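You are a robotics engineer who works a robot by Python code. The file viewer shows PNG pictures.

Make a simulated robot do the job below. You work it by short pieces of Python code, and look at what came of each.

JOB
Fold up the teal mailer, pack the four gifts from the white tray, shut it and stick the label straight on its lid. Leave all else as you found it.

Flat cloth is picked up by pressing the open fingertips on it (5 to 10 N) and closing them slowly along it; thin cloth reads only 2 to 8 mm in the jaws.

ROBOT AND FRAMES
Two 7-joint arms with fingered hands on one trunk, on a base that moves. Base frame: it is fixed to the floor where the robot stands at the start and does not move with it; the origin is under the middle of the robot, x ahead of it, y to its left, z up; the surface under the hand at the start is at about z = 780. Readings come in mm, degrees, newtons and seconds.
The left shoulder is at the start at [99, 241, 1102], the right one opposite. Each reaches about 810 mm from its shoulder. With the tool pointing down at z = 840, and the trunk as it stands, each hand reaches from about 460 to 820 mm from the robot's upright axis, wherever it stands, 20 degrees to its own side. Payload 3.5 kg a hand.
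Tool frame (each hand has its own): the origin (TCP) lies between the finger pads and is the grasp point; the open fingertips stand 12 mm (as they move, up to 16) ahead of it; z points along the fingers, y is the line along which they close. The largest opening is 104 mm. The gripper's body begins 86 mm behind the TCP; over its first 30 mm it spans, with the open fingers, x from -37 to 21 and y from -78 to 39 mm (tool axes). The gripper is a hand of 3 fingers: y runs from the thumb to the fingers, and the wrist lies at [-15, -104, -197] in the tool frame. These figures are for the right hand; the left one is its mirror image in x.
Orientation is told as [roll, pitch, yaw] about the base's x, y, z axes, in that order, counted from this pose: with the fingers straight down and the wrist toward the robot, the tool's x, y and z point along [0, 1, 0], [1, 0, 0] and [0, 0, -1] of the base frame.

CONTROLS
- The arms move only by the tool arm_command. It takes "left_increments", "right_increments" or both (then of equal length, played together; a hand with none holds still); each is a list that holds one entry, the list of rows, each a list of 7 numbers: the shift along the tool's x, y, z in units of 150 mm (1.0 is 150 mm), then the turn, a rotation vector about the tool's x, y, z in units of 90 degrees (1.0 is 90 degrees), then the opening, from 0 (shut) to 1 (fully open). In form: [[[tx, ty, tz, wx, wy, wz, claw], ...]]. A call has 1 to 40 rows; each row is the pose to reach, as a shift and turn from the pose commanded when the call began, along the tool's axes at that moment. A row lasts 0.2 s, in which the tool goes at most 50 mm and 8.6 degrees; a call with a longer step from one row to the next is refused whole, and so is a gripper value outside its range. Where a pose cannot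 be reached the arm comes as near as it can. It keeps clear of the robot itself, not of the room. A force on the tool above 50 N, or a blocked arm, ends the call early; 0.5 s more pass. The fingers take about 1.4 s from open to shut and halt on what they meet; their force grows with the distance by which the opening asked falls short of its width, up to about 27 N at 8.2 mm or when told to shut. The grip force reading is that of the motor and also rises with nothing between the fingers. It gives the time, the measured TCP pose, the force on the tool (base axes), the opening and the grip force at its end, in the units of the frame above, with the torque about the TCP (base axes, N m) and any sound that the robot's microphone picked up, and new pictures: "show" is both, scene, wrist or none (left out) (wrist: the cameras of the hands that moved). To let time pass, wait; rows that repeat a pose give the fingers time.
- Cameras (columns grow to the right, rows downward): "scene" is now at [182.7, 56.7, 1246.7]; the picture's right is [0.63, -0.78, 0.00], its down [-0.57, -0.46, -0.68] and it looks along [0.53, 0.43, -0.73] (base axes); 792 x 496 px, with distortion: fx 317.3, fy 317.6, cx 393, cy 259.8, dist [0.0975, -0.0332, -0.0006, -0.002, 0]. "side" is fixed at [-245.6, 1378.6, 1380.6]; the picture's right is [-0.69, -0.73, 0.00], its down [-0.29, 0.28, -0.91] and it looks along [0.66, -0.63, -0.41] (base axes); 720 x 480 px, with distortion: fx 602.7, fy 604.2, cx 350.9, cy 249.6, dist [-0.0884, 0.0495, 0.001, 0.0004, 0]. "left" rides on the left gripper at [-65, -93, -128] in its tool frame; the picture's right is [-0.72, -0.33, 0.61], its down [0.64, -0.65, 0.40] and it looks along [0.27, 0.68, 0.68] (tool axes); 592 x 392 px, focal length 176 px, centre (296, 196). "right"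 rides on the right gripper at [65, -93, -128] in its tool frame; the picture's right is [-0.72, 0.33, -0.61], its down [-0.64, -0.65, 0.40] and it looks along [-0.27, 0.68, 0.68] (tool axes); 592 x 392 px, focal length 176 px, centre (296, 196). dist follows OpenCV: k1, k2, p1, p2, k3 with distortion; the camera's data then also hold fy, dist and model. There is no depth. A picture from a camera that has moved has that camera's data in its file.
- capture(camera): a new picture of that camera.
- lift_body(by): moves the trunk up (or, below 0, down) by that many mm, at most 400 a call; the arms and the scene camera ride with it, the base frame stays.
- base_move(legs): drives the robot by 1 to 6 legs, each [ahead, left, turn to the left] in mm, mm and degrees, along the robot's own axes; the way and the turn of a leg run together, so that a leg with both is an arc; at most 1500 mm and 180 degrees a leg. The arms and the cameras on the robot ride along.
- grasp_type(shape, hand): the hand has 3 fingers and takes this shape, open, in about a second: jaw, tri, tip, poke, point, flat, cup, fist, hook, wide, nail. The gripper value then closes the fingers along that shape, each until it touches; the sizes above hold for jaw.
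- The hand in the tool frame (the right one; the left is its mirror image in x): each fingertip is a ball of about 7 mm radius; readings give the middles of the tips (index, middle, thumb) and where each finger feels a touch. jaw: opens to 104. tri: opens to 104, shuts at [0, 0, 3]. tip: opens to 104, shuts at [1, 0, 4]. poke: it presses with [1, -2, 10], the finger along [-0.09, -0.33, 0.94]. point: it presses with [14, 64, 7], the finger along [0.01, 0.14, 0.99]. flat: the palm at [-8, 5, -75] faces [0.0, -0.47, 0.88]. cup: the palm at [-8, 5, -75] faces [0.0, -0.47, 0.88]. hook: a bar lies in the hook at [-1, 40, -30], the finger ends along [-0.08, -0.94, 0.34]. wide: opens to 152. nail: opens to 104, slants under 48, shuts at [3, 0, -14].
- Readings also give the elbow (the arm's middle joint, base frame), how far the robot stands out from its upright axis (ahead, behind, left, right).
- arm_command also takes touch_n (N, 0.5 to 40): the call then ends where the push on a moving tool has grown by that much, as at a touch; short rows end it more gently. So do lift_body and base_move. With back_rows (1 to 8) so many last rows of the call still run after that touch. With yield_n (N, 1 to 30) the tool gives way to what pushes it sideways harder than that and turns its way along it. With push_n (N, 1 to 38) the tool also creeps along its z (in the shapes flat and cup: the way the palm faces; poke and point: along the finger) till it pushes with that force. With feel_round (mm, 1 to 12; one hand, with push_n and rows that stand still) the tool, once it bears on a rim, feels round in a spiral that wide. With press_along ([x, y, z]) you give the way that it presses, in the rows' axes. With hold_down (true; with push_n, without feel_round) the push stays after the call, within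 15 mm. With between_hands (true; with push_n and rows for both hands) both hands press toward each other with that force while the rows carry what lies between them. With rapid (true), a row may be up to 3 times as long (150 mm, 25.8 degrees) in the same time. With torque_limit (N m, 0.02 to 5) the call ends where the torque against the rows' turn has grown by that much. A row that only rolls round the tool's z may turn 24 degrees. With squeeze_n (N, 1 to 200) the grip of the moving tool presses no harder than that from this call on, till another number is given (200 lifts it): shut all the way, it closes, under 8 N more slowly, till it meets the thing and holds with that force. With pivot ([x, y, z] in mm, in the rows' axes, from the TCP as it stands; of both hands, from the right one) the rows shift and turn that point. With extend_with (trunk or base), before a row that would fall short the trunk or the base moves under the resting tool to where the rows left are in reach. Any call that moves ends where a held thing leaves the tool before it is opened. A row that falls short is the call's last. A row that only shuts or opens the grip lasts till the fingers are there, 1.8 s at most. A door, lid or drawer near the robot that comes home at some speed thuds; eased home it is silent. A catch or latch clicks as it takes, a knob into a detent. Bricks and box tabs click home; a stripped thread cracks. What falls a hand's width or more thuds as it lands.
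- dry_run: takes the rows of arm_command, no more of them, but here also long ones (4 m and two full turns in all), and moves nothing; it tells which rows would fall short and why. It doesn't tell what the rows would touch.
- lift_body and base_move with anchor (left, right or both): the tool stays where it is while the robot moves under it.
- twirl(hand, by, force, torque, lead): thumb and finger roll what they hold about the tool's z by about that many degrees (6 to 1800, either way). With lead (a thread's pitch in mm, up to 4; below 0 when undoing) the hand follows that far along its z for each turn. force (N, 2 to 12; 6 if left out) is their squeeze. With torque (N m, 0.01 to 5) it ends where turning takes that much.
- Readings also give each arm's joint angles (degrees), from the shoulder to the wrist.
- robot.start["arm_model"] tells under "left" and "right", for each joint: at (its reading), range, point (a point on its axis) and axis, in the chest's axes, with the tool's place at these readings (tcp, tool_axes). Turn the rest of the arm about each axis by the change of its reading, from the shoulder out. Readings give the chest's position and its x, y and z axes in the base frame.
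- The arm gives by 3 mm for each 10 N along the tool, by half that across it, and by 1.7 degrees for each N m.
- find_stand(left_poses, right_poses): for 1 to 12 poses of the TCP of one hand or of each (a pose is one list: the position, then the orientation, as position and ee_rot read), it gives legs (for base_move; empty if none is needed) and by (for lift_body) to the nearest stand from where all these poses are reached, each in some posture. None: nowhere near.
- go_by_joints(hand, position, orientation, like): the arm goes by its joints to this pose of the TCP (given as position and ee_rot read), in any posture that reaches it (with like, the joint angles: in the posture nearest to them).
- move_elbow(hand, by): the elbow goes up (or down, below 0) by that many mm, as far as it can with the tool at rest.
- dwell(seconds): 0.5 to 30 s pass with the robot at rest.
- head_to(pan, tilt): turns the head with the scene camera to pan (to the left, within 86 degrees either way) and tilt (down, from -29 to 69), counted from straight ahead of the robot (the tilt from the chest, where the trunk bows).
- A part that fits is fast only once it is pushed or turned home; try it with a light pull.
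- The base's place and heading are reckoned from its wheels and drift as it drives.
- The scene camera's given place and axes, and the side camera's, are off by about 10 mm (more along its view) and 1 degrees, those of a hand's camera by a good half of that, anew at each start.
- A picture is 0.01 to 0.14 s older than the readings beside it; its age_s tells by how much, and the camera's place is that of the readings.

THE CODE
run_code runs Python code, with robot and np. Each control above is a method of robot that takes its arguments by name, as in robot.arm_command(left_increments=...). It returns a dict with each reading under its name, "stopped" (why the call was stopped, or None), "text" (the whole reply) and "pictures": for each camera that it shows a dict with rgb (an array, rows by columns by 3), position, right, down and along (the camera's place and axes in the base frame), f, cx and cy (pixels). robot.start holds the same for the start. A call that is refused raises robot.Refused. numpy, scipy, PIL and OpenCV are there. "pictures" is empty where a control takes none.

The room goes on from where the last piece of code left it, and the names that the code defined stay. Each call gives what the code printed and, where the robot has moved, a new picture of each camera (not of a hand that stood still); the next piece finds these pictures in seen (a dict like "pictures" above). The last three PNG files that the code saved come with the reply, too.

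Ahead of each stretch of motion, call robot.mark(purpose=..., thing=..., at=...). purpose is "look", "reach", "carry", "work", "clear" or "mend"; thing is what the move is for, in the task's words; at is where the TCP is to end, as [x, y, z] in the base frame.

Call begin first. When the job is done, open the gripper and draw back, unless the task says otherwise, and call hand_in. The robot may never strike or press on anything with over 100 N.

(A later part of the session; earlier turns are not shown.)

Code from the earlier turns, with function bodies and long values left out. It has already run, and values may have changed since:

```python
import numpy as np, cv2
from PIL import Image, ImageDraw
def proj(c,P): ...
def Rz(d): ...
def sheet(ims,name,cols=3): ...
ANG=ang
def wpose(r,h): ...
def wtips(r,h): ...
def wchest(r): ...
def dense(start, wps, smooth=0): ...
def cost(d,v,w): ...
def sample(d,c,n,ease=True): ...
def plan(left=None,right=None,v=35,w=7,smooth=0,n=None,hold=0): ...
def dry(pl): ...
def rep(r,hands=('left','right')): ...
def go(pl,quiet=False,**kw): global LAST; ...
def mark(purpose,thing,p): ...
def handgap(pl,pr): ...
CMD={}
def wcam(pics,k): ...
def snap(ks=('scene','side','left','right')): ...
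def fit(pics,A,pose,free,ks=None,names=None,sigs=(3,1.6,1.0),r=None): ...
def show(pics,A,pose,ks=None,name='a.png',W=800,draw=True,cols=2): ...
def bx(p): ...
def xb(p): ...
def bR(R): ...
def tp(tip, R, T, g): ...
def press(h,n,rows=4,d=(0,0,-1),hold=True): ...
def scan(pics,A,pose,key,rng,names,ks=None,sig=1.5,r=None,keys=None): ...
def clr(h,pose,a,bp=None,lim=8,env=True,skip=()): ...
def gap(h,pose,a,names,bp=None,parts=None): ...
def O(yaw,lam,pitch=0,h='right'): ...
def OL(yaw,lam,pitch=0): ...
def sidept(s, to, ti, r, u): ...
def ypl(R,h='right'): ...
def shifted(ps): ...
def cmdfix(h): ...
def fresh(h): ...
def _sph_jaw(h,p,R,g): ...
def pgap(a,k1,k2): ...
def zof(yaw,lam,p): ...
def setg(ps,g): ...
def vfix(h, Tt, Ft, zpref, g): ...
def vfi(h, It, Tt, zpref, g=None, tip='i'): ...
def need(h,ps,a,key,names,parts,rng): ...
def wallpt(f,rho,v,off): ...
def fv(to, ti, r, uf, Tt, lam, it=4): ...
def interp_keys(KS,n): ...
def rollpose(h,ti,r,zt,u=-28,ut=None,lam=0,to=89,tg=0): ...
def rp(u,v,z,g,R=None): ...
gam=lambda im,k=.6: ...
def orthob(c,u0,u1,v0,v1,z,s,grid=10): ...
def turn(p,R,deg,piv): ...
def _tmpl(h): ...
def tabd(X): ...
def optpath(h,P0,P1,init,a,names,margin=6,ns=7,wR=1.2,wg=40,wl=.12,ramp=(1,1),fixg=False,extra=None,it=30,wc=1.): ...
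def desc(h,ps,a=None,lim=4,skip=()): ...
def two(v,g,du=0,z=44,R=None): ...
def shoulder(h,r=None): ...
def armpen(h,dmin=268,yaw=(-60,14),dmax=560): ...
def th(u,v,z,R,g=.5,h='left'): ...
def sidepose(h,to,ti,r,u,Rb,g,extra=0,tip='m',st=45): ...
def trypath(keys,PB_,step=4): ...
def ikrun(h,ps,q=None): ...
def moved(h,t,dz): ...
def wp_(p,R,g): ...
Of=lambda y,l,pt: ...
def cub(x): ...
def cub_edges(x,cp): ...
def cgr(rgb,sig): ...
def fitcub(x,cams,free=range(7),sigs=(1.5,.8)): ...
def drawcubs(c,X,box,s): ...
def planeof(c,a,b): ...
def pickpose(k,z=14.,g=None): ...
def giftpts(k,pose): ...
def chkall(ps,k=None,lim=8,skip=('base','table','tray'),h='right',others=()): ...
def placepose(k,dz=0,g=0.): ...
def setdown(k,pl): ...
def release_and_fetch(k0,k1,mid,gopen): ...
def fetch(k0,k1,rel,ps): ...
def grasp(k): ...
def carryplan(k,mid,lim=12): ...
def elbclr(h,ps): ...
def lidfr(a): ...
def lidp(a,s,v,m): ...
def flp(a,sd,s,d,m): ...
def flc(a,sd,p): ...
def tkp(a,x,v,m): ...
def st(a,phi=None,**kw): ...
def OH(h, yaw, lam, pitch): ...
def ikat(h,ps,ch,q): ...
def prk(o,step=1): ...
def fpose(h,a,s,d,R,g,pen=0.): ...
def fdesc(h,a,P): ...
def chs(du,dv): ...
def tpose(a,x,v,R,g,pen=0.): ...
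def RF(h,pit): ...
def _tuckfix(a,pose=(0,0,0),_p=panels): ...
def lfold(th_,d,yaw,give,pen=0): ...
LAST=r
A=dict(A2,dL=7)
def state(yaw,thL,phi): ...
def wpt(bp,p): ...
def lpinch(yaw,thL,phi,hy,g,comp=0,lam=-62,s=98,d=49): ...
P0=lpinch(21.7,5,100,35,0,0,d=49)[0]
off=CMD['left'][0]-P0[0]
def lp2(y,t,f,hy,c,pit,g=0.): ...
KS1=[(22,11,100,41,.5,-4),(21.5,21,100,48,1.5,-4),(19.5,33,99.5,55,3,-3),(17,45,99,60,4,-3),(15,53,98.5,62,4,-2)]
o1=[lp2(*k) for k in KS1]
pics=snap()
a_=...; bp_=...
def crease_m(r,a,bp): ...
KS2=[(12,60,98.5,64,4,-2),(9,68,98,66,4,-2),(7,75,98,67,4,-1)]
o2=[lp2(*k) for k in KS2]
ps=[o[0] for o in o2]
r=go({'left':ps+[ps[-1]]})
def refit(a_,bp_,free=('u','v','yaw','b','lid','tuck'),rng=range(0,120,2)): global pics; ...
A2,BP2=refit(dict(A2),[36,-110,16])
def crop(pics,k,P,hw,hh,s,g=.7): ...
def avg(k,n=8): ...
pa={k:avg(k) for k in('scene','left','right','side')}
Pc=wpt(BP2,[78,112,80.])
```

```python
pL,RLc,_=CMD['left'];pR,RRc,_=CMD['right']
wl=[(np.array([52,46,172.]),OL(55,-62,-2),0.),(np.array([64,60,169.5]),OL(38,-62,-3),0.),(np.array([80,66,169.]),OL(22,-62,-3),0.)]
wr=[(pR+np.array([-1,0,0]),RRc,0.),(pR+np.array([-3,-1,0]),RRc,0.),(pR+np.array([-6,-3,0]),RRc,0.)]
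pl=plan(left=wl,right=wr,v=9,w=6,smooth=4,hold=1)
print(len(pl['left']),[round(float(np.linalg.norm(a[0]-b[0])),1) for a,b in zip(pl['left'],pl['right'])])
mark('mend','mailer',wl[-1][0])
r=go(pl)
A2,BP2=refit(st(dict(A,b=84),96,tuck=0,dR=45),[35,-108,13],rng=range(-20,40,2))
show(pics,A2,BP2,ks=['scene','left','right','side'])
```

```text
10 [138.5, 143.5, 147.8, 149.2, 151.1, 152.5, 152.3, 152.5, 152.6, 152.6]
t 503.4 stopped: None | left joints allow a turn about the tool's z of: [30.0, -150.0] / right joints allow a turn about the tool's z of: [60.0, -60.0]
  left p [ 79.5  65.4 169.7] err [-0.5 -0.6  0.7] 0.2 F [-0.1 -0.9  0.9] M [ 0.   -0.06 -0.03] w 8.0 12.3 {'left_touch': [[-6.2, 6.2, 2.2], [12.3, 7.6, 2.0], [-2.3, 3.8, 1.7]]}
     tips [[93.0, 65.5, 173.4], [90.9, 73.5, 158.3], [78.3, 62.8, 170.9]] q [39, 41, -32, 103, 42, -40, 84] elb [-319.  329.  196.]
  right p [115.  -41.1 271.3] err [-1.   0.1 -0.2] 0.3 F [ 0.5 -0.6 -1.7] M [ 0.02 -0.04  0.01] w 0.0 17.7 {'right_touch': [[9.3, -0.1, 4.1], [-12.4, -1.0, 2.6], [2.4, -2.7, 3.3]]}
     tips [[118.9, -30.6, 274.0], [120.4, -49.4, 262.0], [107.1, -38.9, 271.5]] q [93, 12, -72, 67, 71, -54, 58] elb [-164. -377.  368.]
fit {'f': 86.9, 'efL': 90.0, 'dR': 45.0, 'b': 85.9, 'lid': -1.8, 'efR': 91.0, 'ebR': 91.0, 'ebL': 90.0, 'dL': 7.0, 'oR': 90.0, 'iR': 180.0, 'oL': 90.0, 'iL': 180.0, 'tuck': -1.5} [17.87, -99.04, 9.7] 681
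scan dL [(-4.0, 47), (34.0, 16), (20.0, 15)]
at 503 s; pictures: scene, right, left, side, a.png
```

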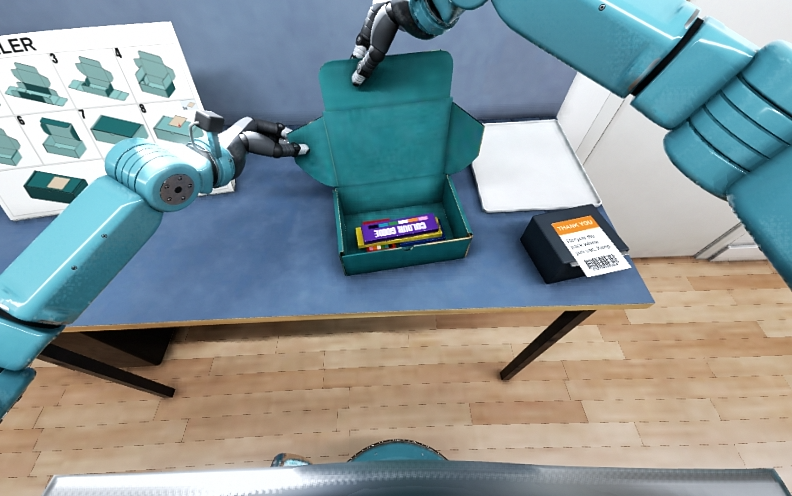

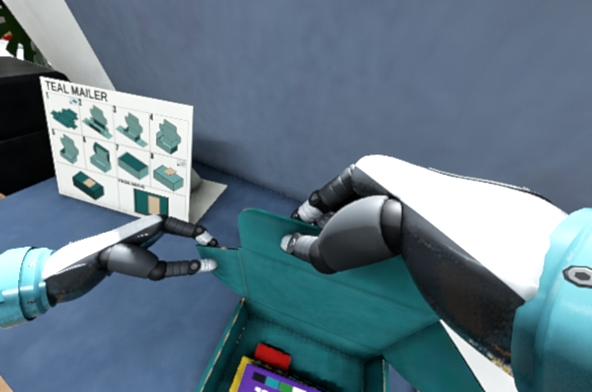

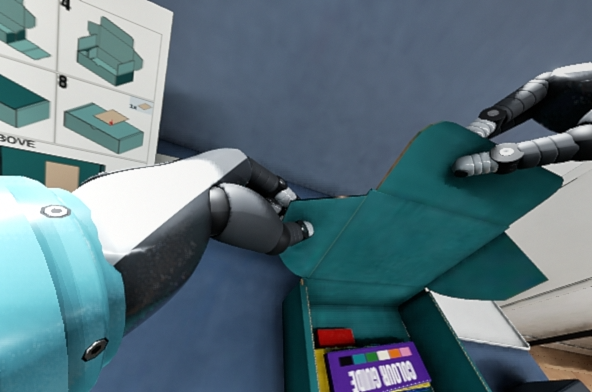

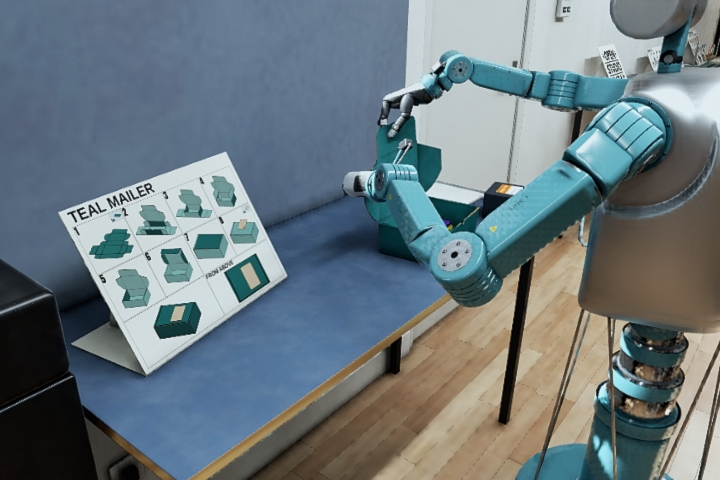

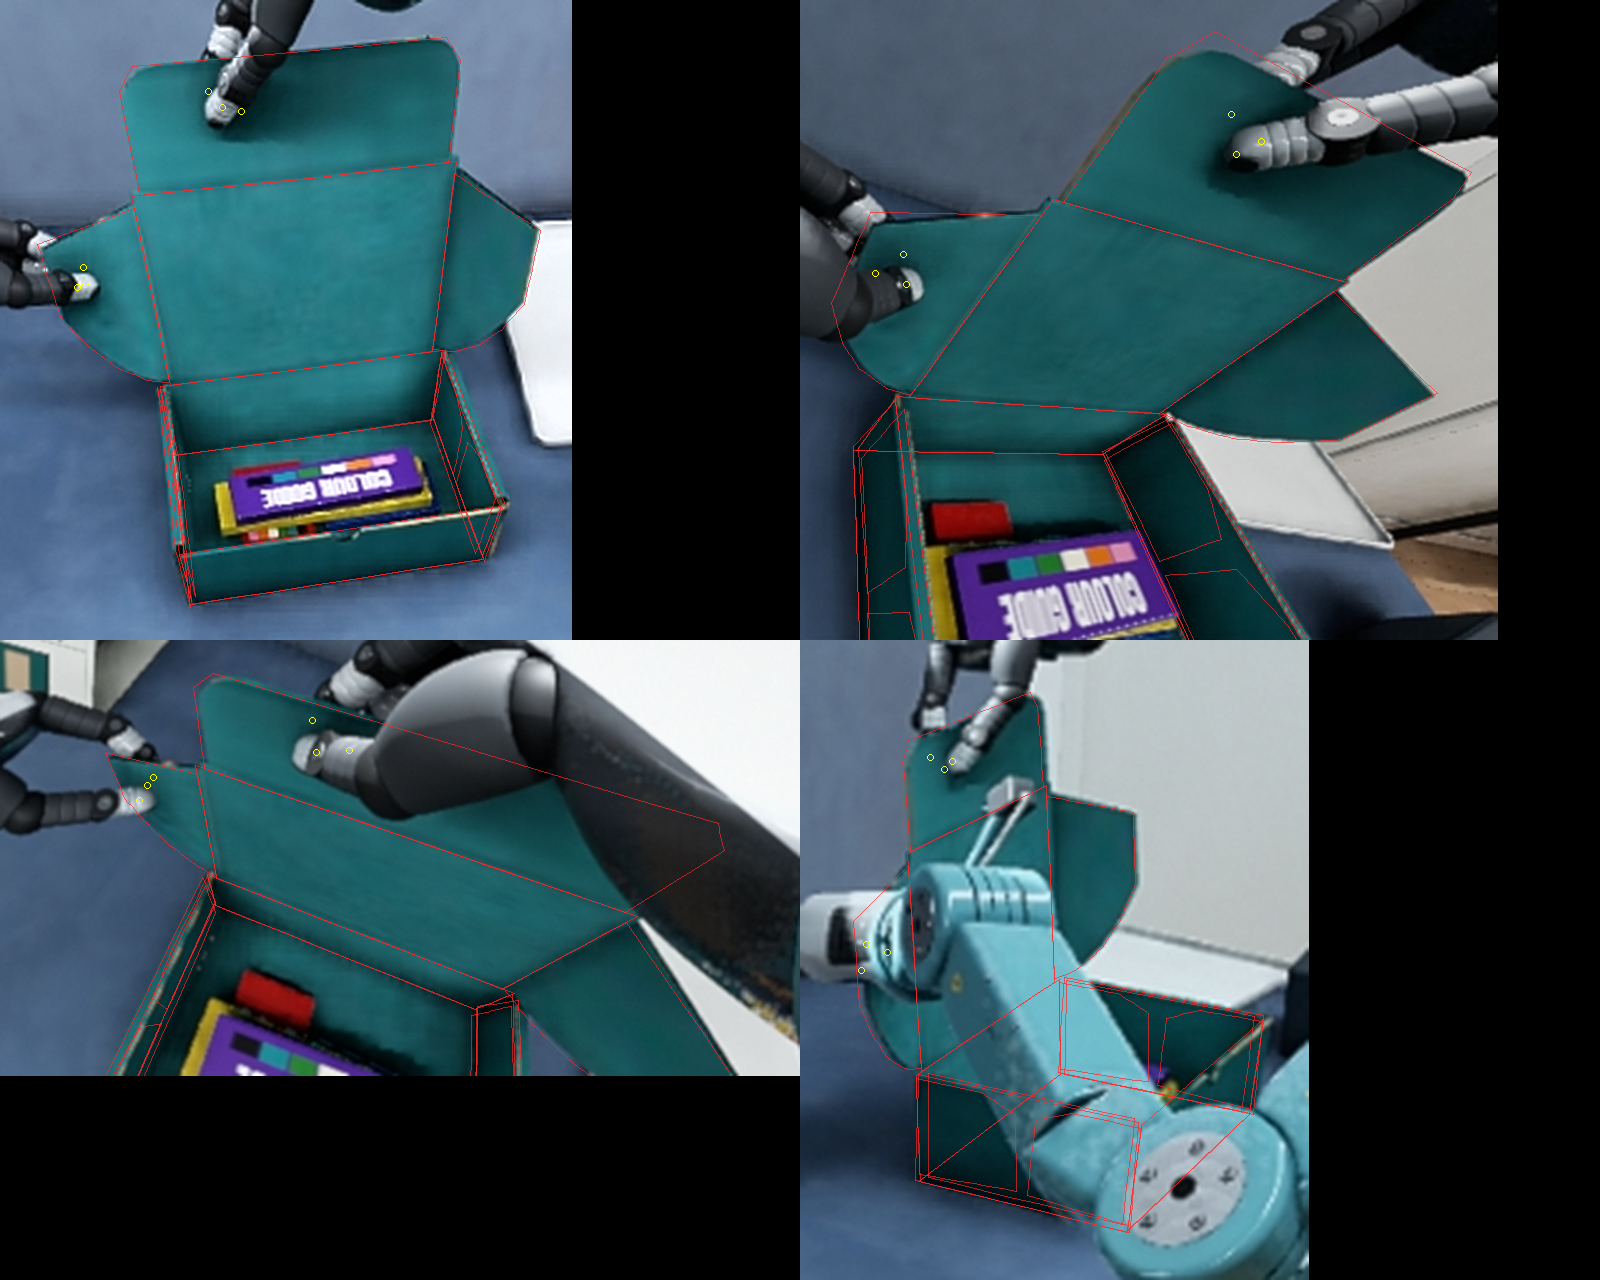

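```python
BP=[18.5,-99,9.7];A=st(dict(A2,b=85.5,dL=0,dR=45,tuck=0),94)
gZ=.34
LZ=fpose('left',A,62,48,OH('left',-5,-80,0),gZ,pen=-8)
pL,RLc,_=CMD['left'];pR,RRc,_=CMD['right']
RZ=O(0,-15,10);Zp=tp(np.array([-78.5,-40,57.]),RZ,(0,0,3),.3)
wr=[(pR-RRc[:,2]*20,RRc,.34),(pR-RRc[:,2]*42+np.array([-6,0,0]),RRc,.34),(bx([20,-5,290]),bR(O(0,-28,6)),.32),(bx([-70,-48,160]),bR(O(0,-17,10)),.3),(Zp[0]-Zp[1][:,2]*45,Zp[1],.3),Zp]
d=dense((pR,RRc,.3),wr,12);pr=[(pR,RRc,.15),(pR,RRc,.3)]+sample(d,cost(d,38,7),int(cost(d,38,7)[-1])+2)
d=dense((pL,RLc,gZ),[(LZ[0],LZ[1],gZ)]);pl_=[(pL,RLc,.15),(pL,RLc,gZ)]+sample(d,cost(d,12,5),6)
pl={'right':pr,'left':pl_+[pl_[-1]]*(len(pr)-len(pl_))}
for i,(a,b) in enumerate(zip(pl['left'],pl['right'])): print(i,np.round(xb(a[0])),clr('left',a,A,lim=6),'|',np.round(xb(b[0])),clr('right',b,A,lim=10),handgap(a,b)[0])
print(fdesc('left',A,LZ))
prk(ikat('right',pr,wchest(LAST),np.array(LAST['right_joint angles'])),3)
def lz(th_,d,yaw,give,pen=0,s=62):
    a=st(A,92,dL=th_);P=fpose('left',a,s,d,OH('left',yaw,-80,0),gZ,pen)
    return (P[0]+Rz(BP[2])@np.array([-give,0,0]),P[1],P[2])
ZS=[(0,48,-5,0),(8,48,-7,5),(18,48,-10,9),(30,47,-14,11),(43,46,-20,10),(56,44.5,-26,7),(69,43,-32,5),(81,42,-38,4),(91,41,-42,3),(98,40.5,-45,3)]
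zs=[lz(*k) for k in ZS]
for k,P in zip(ZS,zs): print(k,np.round(xb(P[0])),clr('left',P,st(A,92,dL=k[0]),lim=8,skip=('dL',)),handgap(P,Zp))
prk(ikat('left',[LZ]+zs,wchest(LAST),np.array(LAST['left_joint angles'])),3)
dry(pl);
```

```text
0 [ 88. 152. 169.] {} | [106.  41. 271.] {'thumb/tuck': -3.6, 'thumbbase/tuck': 9.8} 129.9
1 [ 88. 152. 169.] {} | [106.  41. 271.] {'thumb/tuck': 4.1} 129.1
2 [ 87. 153. 165.] {} | [104.  30. 287.] {'thumb/tuck': 8.6} 150.2
3 [ 85. 154. 158.] {} | [ 83.  13. 303.] {'finger/tuck': 2.8} 179.1
4 [ 83. 155. 150.] {} | [ 51.   4. 296.] {'finger/tuck': 8.2} 188.3
5 [ 80. 156. 142.] {} | [ 19.  -6. 285.] {} 193.7
6 [ 78. 157. 135.] {} | [ -2. -16. 258.] {} 191.6
7 [ 77. 157. 132.] {} | [-21. -25. 231.] {} 189.7
8 [ 77. 157. 132.] {} | [-41. -34. 203.] {} 191.4
9 [ 77. 157. 132.] {} | [-59. -43. 175.] {} 198.8
10 [ 77. 157. 132.] {} | [-75. -49. 144.] {} 206.8
11 [ 77. 157. 132.] {} | [-84. -51. 110.] {} 213.5
12 [ 77. 157. 132.] {} | [-82. -45.  76.] {} 211.0
13 [ 77. 157. 132.] {} | [-79. -41.  60.] {} 207.6
({'i': [62.0, 48.0, 16.3], 'm': [45.2, 50.5, 17.2], 't': [52.8, 45.6, -33.7]}, [52.0, 152.6, 131.2])
0 [93, 12, -72, 66, 72, -54, 57] 0.0 elb [-164, -374, 368] wr [29, -179, 424] 249 label
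3 [95, 19, -71, 76, 72, -58, 60] 0.0 elb [-170, -409, 380] wr [9, -207, 456] 261 label
6 [91, 34, -74, 107, 56, -62, 74] 0.0 elb [-200, -482, 358] wr [-87, -232, 416] 250 label
9 [81, 42, -80, 123, 37, -65, 82] 0.0 elb [-231, -517, 319] wr [-151, -249, 338] 216 label
12 [69, 41, -87, 121, 18, -62, 87] 0.0 elb [-250, -514, 268] wr [-177, -245, 242] 155 label
13 [67, 40, -88, 119, 16, -61, 87] 0.0 elb [-251, -507, 259] wr [-175, -240, 225] 144 label
(0, 48, -5, 0) [ 67. 157. 133.] {} (203.2, 'thumb', 'finger')
(8, 48, -7, 5) [ 55. 157. 133.] {} (197.5, 'thumb', 'finger')
(18, 48, -10, 9) [ 43. 155. 133.] {} (190.3, 'thumb', 'fingerbase')
(30, 47, -14, 11) [ 31. 150. 133.] {} (180.5, 'thumb', 'fingerbase')
(43, 46, -20, 10) [ 24. 142. 134.] {} (168.6, 'thumb', 'fingerbase')
(56, 44.5, -26, 7) [ 20. 132. 134.] {} (156.3, 'thumb', 'fingerbase')
(69, 43, -32, 5) [ 18. 121. 134.] {} (143.7, 'thumb', 'finger')
(81, 42, -38, 4) [ 17. 110. 134.] {} (127.4, 'cam', 'cam')
(91, 41, -42, 3) [ 18. 101. 134.] {} (110.1, 'cam', 'cam')
(98, 40.5, -45, 3) [ 19.  95. 134.] {} (97.9, 'cam', 'cam')
0 [24, 25, -12, 89, 87, -32, 25] 0.0 elb [-360, 270, 132] wr [-83, 233, 151] 97 table
3 [15, 23, -9, 101, 69, -29, 40] 0.0 elb [-403, 262, 116] wr [-130, 211, 152] 99 table
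6 [5, -3, 0, 114, 31, -33, 52] 0.0 elb [-455, 131, 87] wr [-183, 133, 153] 107 table
9 [0, -20, -5, 114, -12, -24, 75] 0.0 elb [-475, 40, 106] wr [-200, 44, 154] 112 table
10 [0, -20, -9, 112, -28, -23, 90] 0.0 elb [-475, 39, 106] wr [-200, 26, 154] 112 table
DRY 14 rows: every row is in reach
left fingertips at the last pose, as now bent (base frame): [[657.0, 455.0, 918.0], [657.0, 458.0, 901.0], [643.0, 452.0, 914.0]]
right fingertips at the last pose, as now bent (base frame): [[549.0, 233.0, 840.0], [555.0, 212.0, 836.0], [539.0, 223.0, 838.0]]
at 503 s; pictures: scene, side
```

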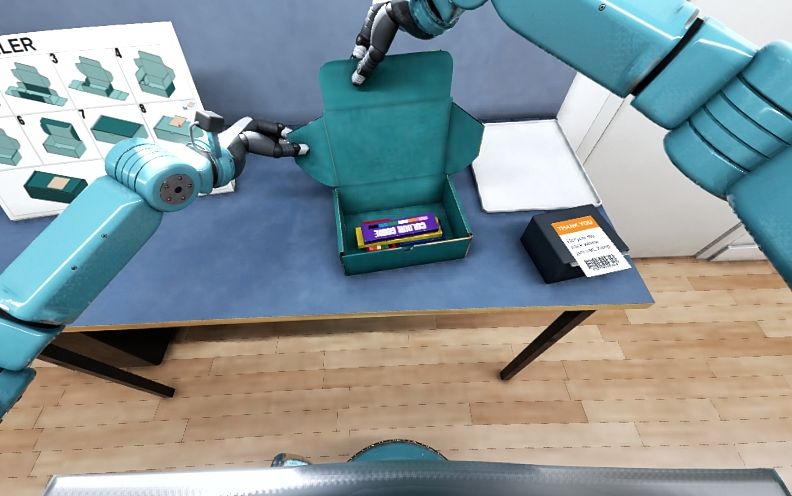

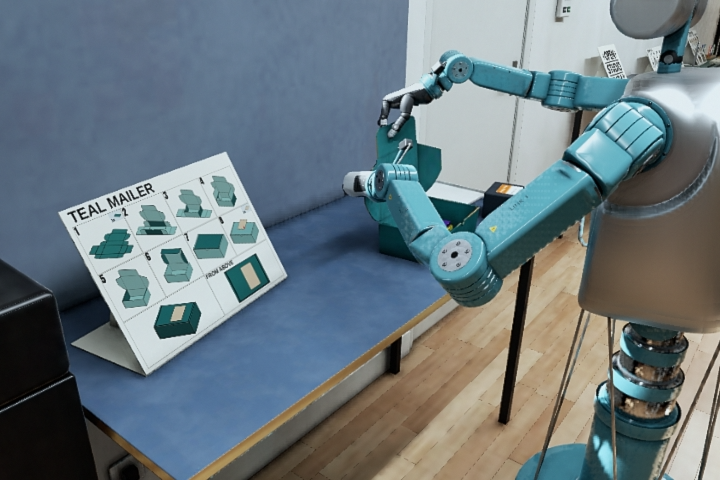

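```python
LZ=fpose('left',A,66,47,OH('left',-5,-70,0),gZ,pen=-8)
wr=[(pR-RRc[:,2]*22,RRc,.34),(pR-RRc[:,2]*52+np.array([-6,0,0]),RRc,.34),(bx([30,-3,303]),bR(O(0,-28,6)),.32),(bx([-70,-48,165]),bR(O(0,-17,10)),.3),(Zp[0]-Zp[1][:,2]*48,Zp[1],.3),Zp]
d=dense((pR,RRc,.3),wr,12);pr=[(pR,RRc,.15),(pR,RRc,.3),(pR,RRc,.3)]+sample(d,cost(d,38,7),int(cost(d,38,7)[-1])+2)
d=dense((pL,RLc,gZ),[(LZ[0],LZ[1],gZ)]);pl_=[(pL,RLc,.15),(pL,RLc,.3),(pL,RLc,gZ)]+sample(d,cost(d,12,5),6)
pl={'right':pr,'left':pl_+[pl_[-1]]*(len(pr)-len(pl_))}
print(min(gap('right',P,A,['tuck','lid','dR','front']) for P in dense(pr[3],pr[4:])))
mark('reach','front wall of the mailer',Zp[0])
r=go(pl)
A2,BP2=refit(A,BP,free=('u','v','yaw','b','lid','tuck','f'),rng=range(-20,40,2))
show(pics,A2,BP2,ks=['scene','left','right','side'])
```

```text
-1.571460263761845
t 508.5 stopped: None | left joints allow a turn about the tool's z of: [0.0, -140.0] / right joints allow a turn about the tool's z of: [110.0, -350.0]
  right p [ -54.1 -154.1   62.3] err [-1.6 -1.6  2.4] 0.1 F [ 0.9 -0.6  0.2] M [0.02 0.01 0.04] w 32.2 0.0 
     tips [[-34.0, -143.5, 64.1], [-28.9, -160.4, 59.0], [-76.6, -158.1, 55.0]] q [70, 40, -91, 119, 16, -60, 90] elb [-247. -506.  271.]
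  left p [ 68.2  69.  136.9] err [-0.1  0.1  0.4] 0.1 F [-0.2  0.4  0.5] M [-0.01  0.    0.  ] w 33.8 0.1 
     tips [[94.4, 69.8, 140.8], [92.9, 74.6, 125.4], [44.7, 59.8, 136.0]] q [40, 48, -44, 94, 72, -16, 60] elb [-332.  351.  213.]
fit {'f': 87.0, 'efL': 90.0, 'dR': 45.0, 'b': 87.9, 'lid': -2.4, 'efR': 91.0, 'ebR': 91.0, 'ebL': 90.0, 'dL': 0.0, 'oR': 90.0, 'iR': 180.0, 'oL': 90.0, 'iL': 180.0, 'tuck': -3.6} [18.96, -99.55, 10.45] 689
scan dL [(-10.0, 37), (-2.0, 35), (36.0, 20)]
at 509 s; pictures: scene, right, left, side, a.png
```

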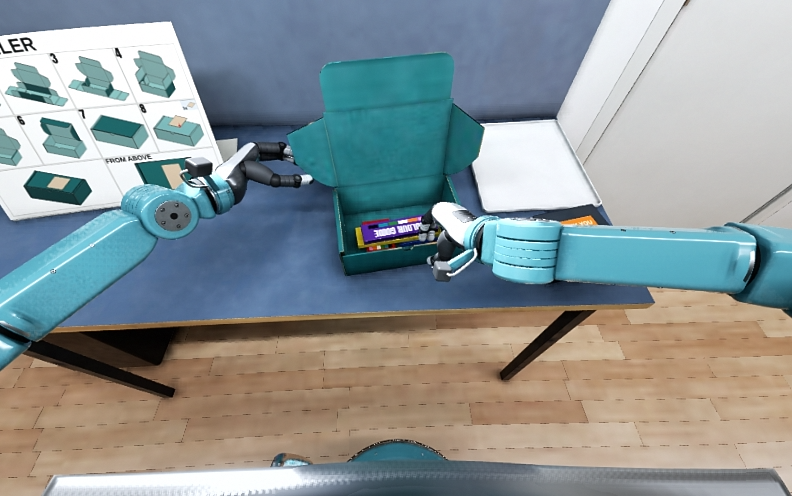

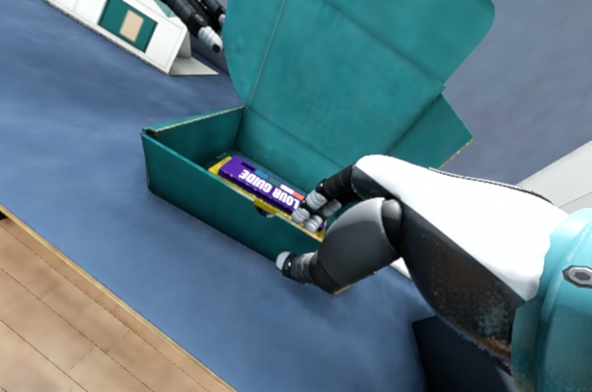

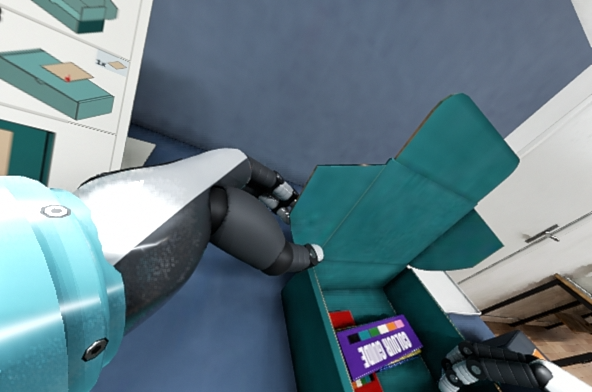

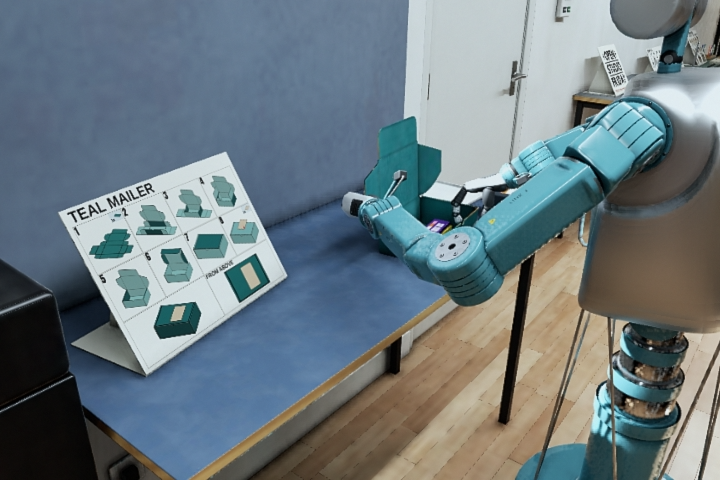

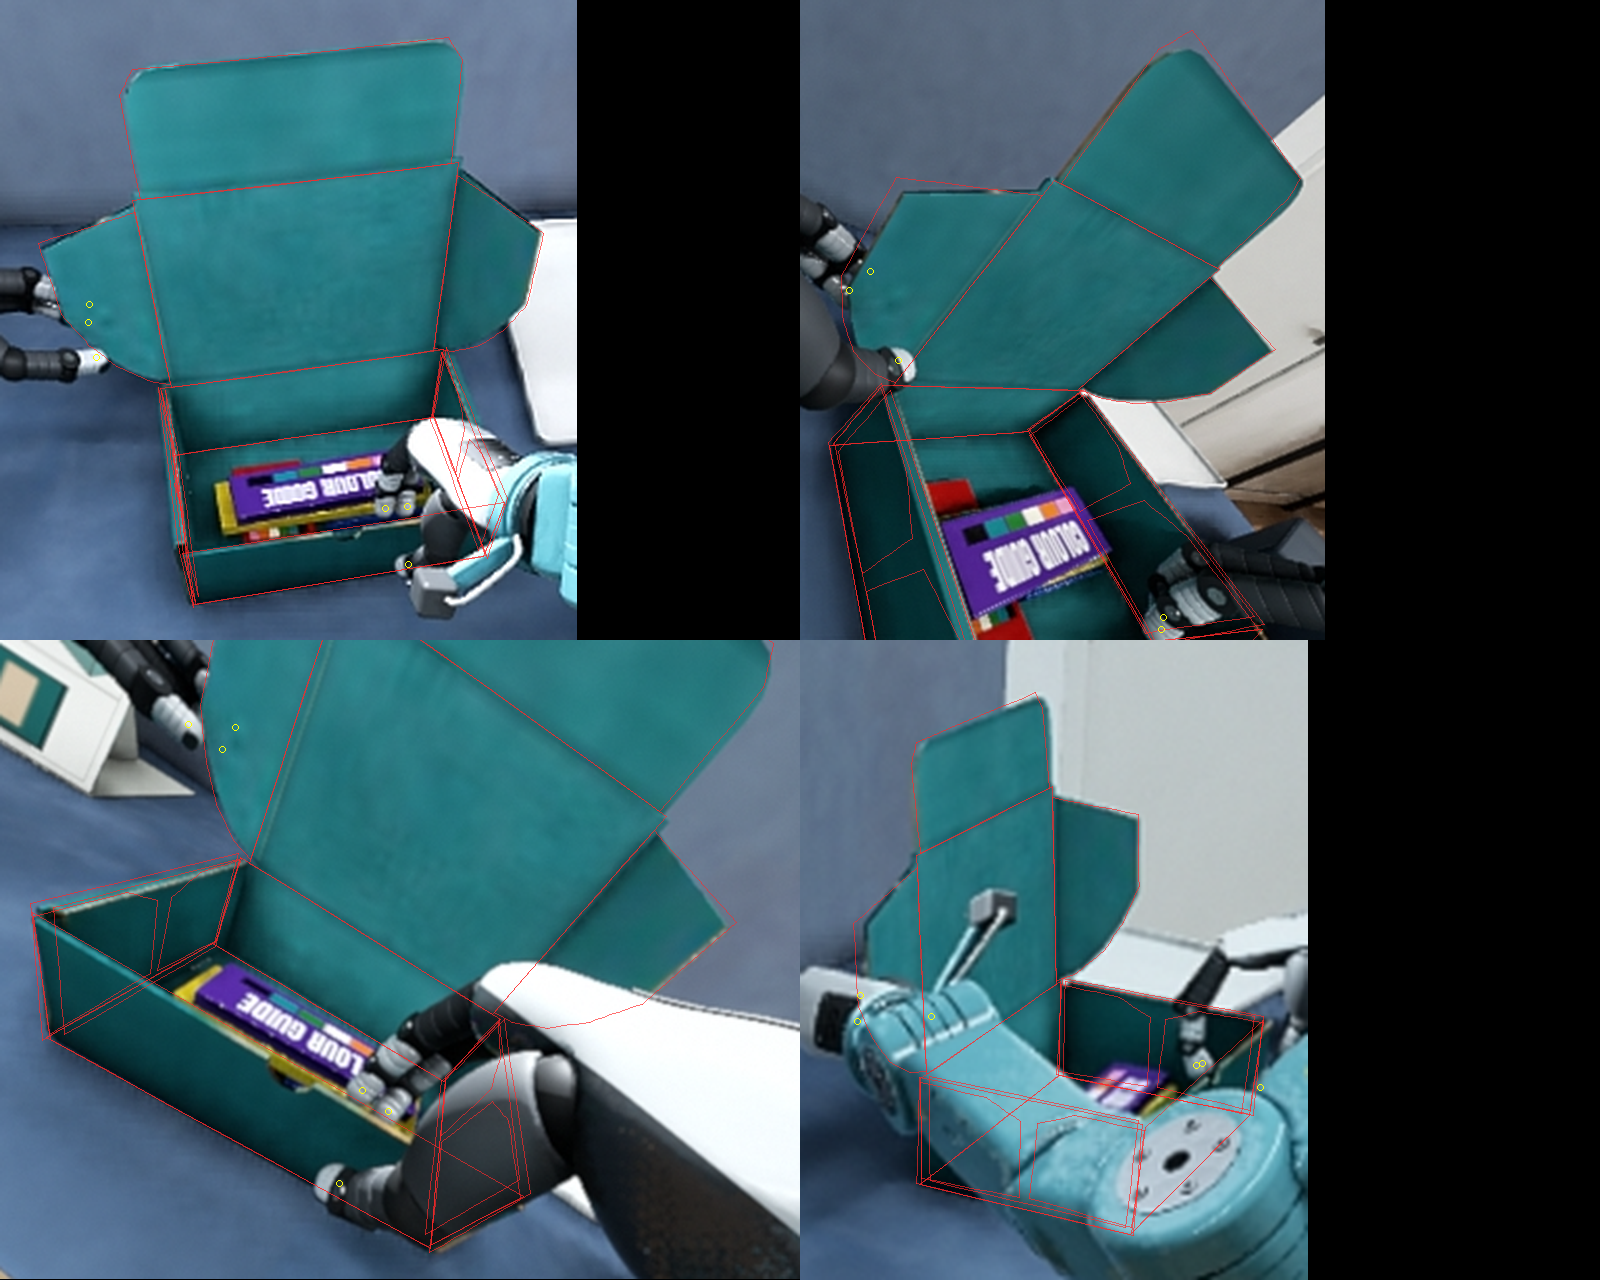

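```python
BP=[18.7,-99.3,10.1];A=st(dict(A2,b=86.5,dL=-3,dR=44,tuck=-2),94.5)
p,R,g=CMD['right'];p2=p+Rz(BP[2])@np.array([2.5,0,-2.])
mark('work','mailer held down by its front wall',p2)
r=go({'right':[((p+p2)/2,R,.17),(p2,R,.05),(p2,R,0.),(p2,R,0.)]},squeeze_n=200)
r=press('right',17,rows=5)
def lz(th_,d,yaw,give,pen=0,s=66,lam=-70):
    a=st(A,93,dL=th_);P=fpose('left',a,s,d,OH('left',yaw,lam,0),gZ,pen)
    return (P[0]+Rz(BP[2])@np.array([-give,0,0]),P[1],P[2])
ZS=[(0,47,-5,0),(8,47,-6,5),(18,47,-8,9),(30,46.5,-11,11),(43,45.5,-15,10),(56,44,-20,7),(69,43,-25,5),(81,42,-29,4),(91,41,-33,3),(98,40.5,-35,3)]
zs=[lz(*k) for k in ZS]
prk(ikat('left',zs,wchest(LAST),np.array(LAST['left_joint angles'])))
```

```text
t 510.6 stopped: None | right joints allow a turn about the tool's z of: [110.0, -350.0]
  right p [ -51.6 -152.4   58.8] err [-1.6 -0.4  0.9] 0.1 F [-1.5 -0.6 -0.8] M [ 0.01  0.01 -0.07] w 0.0 27.0 {'right_mean force': [-0.3, -0.79, 0.05], 'right_touch': [[5.1, -1.6, 2.7], [-10.6, -1.7, 3.3], [-0.6, -4.1, 2.3]]}
     tips [[-49.0, -144.9, 57.3], [-46.7, -161.1, 53.6], [-59.1, -153.0, 54.8]] q [70, 40, -91, 118, 16, -60, 90] elb [-244. -505.  272.]
t 511.8 stopped: None | right joints allow a turn about the tool's z of: [110.0, -340.0]
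  right p [ -51.5 -151.4   58.4] err [0. 0. 0.] 0.0 F [-4.1 -4.1 19.2] M [0.02 0.07 0.01] w 0.0 26.8 {'right_mean force': [-2.34, -2.82, 12.72], 'right_still pressing with': 17, 'right_touch': [[6.5, -1.6, 3.1], [-11.0, -1.0, 1.8], [0.5, -3.3, 2.7]]}
     tips [[-49.3, -144.6, 58.1], [-46.3, -160.1, 53.9], [-59.9, -152.6, 54.8]] q [69, 40, -91, 118, 14, -59, 90] elb [-246. -505.  264.]
0 [36, 47, -40, 97, 66, -17, 64] 0.0 elb [-341, 354, 206] wr [-93, 224, 191] 143 table
1 [31, 46, -35, 101, 58, -19, 69] 0.0 elb [-355, 350, 195] wr [-108, 220, 191] 143 table
2 [25, 43, -29, 106, 49, -23, 75] 0.0 elb [-372, 341, 177] wr [-125, 211, 191] 141 table
3 [19, 38, -23, 110, 39, -28, 79] 0.0 elb [-390, 322, 155] wr [-143, 196, 192] 139 table
4 [15, 31, -18, 114, 28, -33, 83] 0.0 elb [-405, 294, 132] wr [-159, 175, 192] 139 table
5 [12, 23, -16, 117, 18, -38, 85] 0.0 elb [-417, 257, 112] wr [-171, 150, 193] 139 table
6 [10, 15, -15, 119, 7, -42, 87] 0.0 elb [-427, 217, 98] wr [-181, 122, 193] 140 table
7 [9, 9, -15, 120, -2, -44, 88] 0.0 elb [-433, 183, 90] wr [-187, 98, 193] 141 table
8 [8, 3, -16, 120, -10, -45, 89] 0.0 elb [-438, 151, 88] wr [-190, 75, 193] 143 table
9 [8, -1, -16, 119, -14, -45, 90] 0.0 elb [-441, 133, 88] wr [-191, 62, 193] 143 table
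at 512 s; pictures: scene, right, side
```

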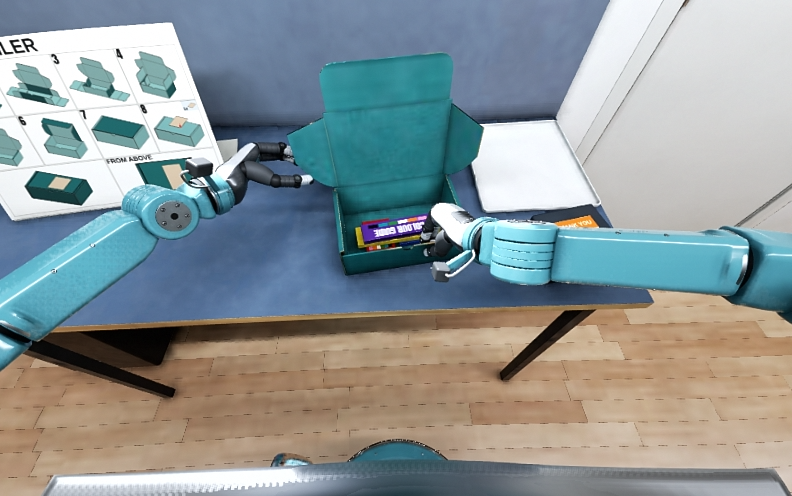

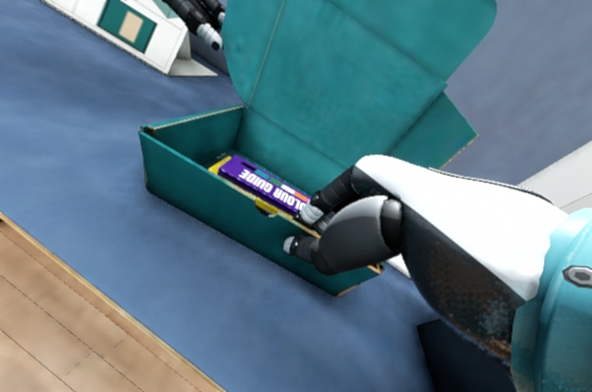

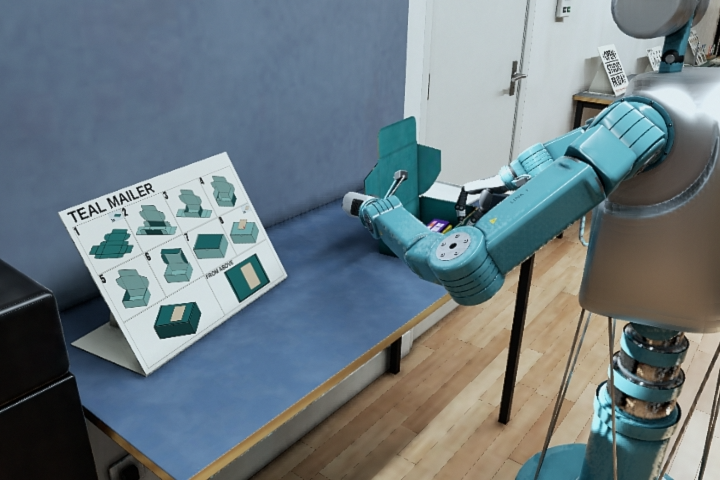

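```python
mark('work','left dust flap',zs[-1][0])
r=go({'left':zs[:5]+[zs[4]]*2});rep(r,('right',))
A2,BP2=refit(st(A,88),BP,free=('u','v','yaw','b','lid','tuck'),rng=range(-10,70,2))
print(crease_m(r,A2,BP2),[np.round(flc(A2,1,Rz(-BP2[2])@(t-np.r_[BP2[:2],0])),1).tolist() for t in wtips(r,'left')])
show(pics,A2,BP2,ks=['scene','left','right','side'])
```

```text
t 513.4 stopped: None | left joints allow a turn about the tool's z of: [340.0, -130.0]
  left p [ 15.1  48.6 140.1] err [-1.5  1.4  1. ] 0.5 F [3.1 0.9 0.4] M [ 0.02 -0.02  0.  ] w 35.1 0.1 {'left_mean force': [1.98, 2.04, -0.55], 'left_touch': [[-6.2, 18.5, 6.2], [10.8, 18.7, 5.9], None]}
     tips [[40.7, 54.4, 144.0], [38.2, 58.8, 128.6], [-6.5, 34.3, 139.3]] q [16, 33, -20, 115, 26, -33, 86] elb [-403.  302.  133.]
t 513.4 stopped: None | left joints allow a turn about the tool's z of: [340.0, -130.0]
  right p [ -51.5 -151.3   58.3] err [ 0.   0.1 -0.1] 0.1 F [-4.3 -2.9 15.9] M [ 0.02  0.07 -0.02] w 0.0 26.7 {'right_mean force': [-3.91, -4.87, 17.95], 'right_still pressing with': 17, 'right_touch': [[5.8, -1.1, 2.7], [-11.1, -2.4, 2.1], [-0.1, -3.8, 3.2]]}
     tips [[-49.3, -144.5, 58.0], [-46.3, -160.0, 53.7], [-59.9, -152.5, 54.7]] q [69, 40, -91, 118, 14, -59, 90] elb [-246. -505.  264.]
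fit {'f': 87.0, 'efL': 90.0, 'dR': 44.0, 'b': 92.8, 'lid': 4.7, 'efR': 91.0, 'ebR': 91.0, 'ebL': 90.0, 'dL': -3.0, 'oR': 90.0, 'iR': 180.0, 'oL': 90.0, 'iL': 180.0, 'tuck': 0.6} [20.43, -101.64, 10.09] 736
scan dL [(30.0, 42), (52.0, 15), (66.0, 13)]
[-161, 137] [[70.3, 45.3, 7.7], [55.2, 51.3, 6.9], [72.2, 60.4, -41.6]]
at 513 s; pictures: scene, left, side, a.png
```

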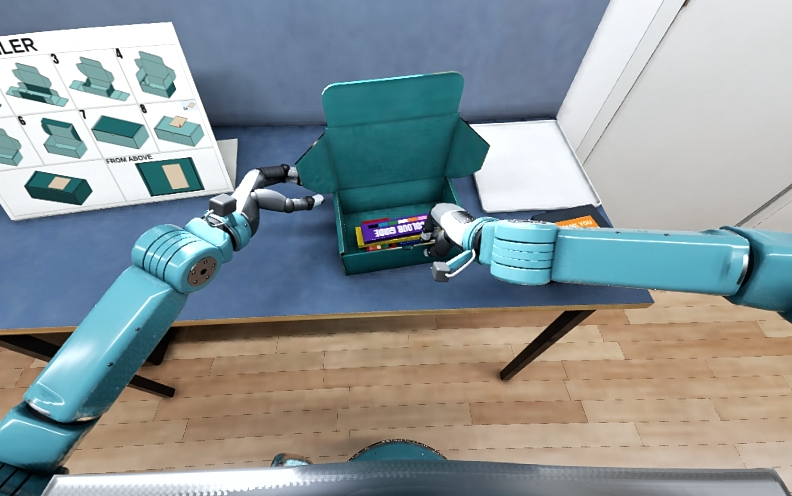

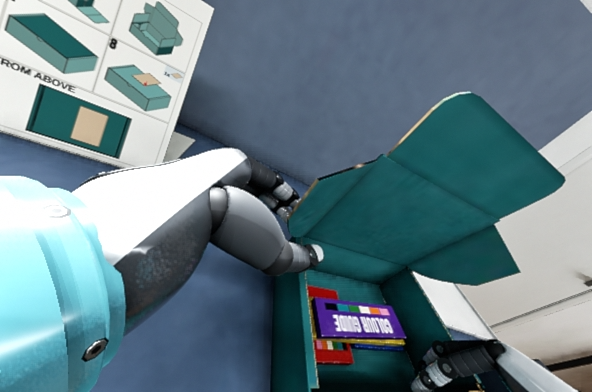

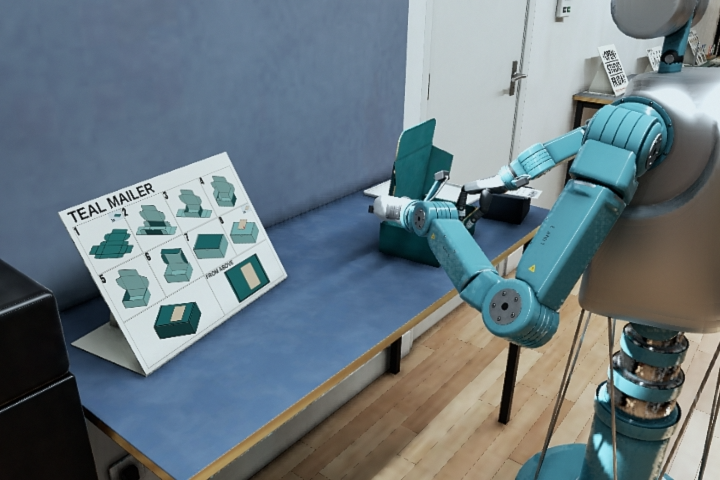

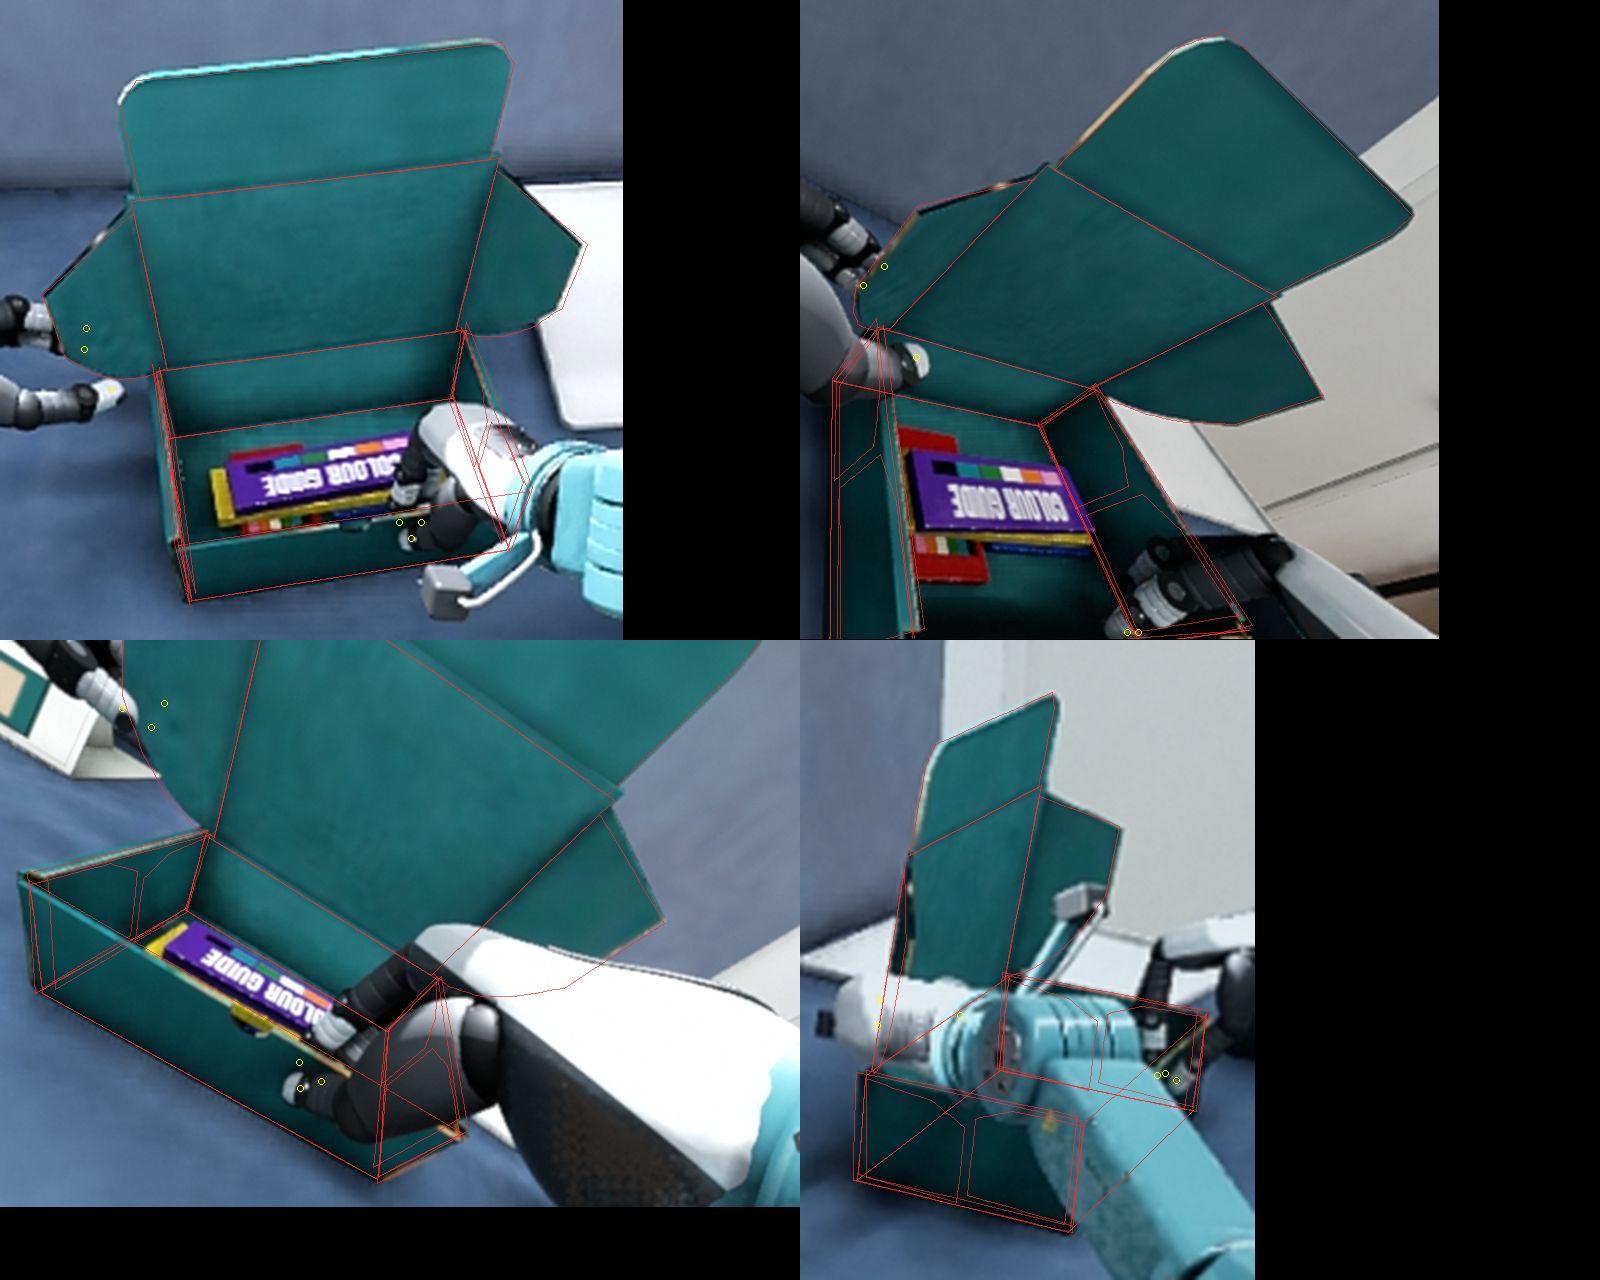

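```python
BP=[19.7,-100.6,10.1];A=st(dict(A2,b=90.5),82.5)
def lz(th_,d,yaw,phi,pen=0,s=70,lam=-70):
    a=st(dict(A,b=90),phi,dL=th_);return fpose('left',a,s,d,OH('left',yaw,lam,0),gZ,pen)
ZS=[(38,44.6,-18,84.5,1.5),(50,43.5,-22,87.5,1.5),(63,42.5,-27,90,1.5),(76,41.5,-32,91,1.5),(88,40.5,-36,91.5,1.5),(95,40,-38,91.5,1.5),(97,40,-38,91.5,1.5)]
zs=[lz(*k) for k in ZS]
print(np.round(CMD['left'][0],1),[np.round(p[0],1).tolist() for p in zs],handgap(zs[-1],CMD['right']))
r=go({'left':zs+[zs[-1]]*2});rep(r,('right',))
A2,BP2=refit(st(A,90),BP,free=('u','v','yaw','b','lid','tuck'),rng=range(40,120,2))
print(crease_m(r,A2,BP2),[np.round(flc(A2,1,Rz(-BP2[2])@(t-np.r_[BP2[:2],0])),1).tolist() for t in wtips(r,'left')])
show(pics,A2,BP2,ks=['scene','left','right','side'])
```

```text
[ 16.6  47.2 139.1] [[16.0, 44.7, 139.6], [14.4, 36.3, 140.7], [13.9, 26.1, 142.1], [13.9, 15.1, 142.7], [15.4, 5.1, 143.1], [16.5, -0.5, 143.1], [16.7, -1.9, 143.1]] (117.1, 'cam', 'cam')
t 515.3 stopped: None | left joints allow a turn about the tool's z of: [320.0, -20.0]
  left p [ 13.3   2.5 144. ] err [-3.4  4.5  0.9] 0.8 F [-0.5  2.4 -0.2] M [-0.01  0.    0.09] w 34.6 0.1 {'left_mean force': [-0.8, 2.55, -0.16], 'left_touch': [[-8.8, 25.8, 12.1], None, None]}
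     tips [[34.5, 18.0, 147.9], [30.5, 21.0, 132.4], [-1.0, -19.1, 143.3]] q [10, 4, -23, 120, -24, -50, 104] elb [-429.  157.   87.]
t 515.3 stopped: None | left joints allow a turn about the tool's z of: [320.0, -20.0]
  right p [ -49.2 -152.    58.1] err [ 2.3 -0.5 -0.3] 0.1 F [-1.2 -2.5 16.9] M [0.02 0.06 0.02] w 0.0 27.1 {'right_mean force': [-0.42, -2.68, 17.05], 'right_still pressing with': 17, 'right_touch': [[6.1, -1.3, 3.1], [-11.1, -1.4, 2.3], [0.0, -3.9, 2.4]]}
     tips [[-47.0, -144.0, 56.3], [-44.1, -160.6, 53.6], [-56.1, -152.7, 54.5]] q [69, 40, -90, 118, 15, -59, 90] elb [-250. -507.  264.]
fit {'f': 87.0, 'efL': 90.0, 'dR': 44.0, 'b': 83.5, 'lid': 12.8, 'efR': 91.0, 'ebR': 91.0, 'ebL': 90.0, 'dL': 30.0, 'oR': 90.0, 'iR': 180.0, 'oL': 90.0, 'iL': 180.0, 'tuck': -14.7} [19.14, -99.85, 9.2] 749
scan dL [(96.0, 65), (72.0, 40), (62.0, 34), (50.0, 31)]
[-86, 530] [[77.0, 41.4, 11.3], [62.0, 46.1, 15.4], [76.9, 85.6, -15.2]]
at 515 s; pictures: scene, left, side, a.png
```

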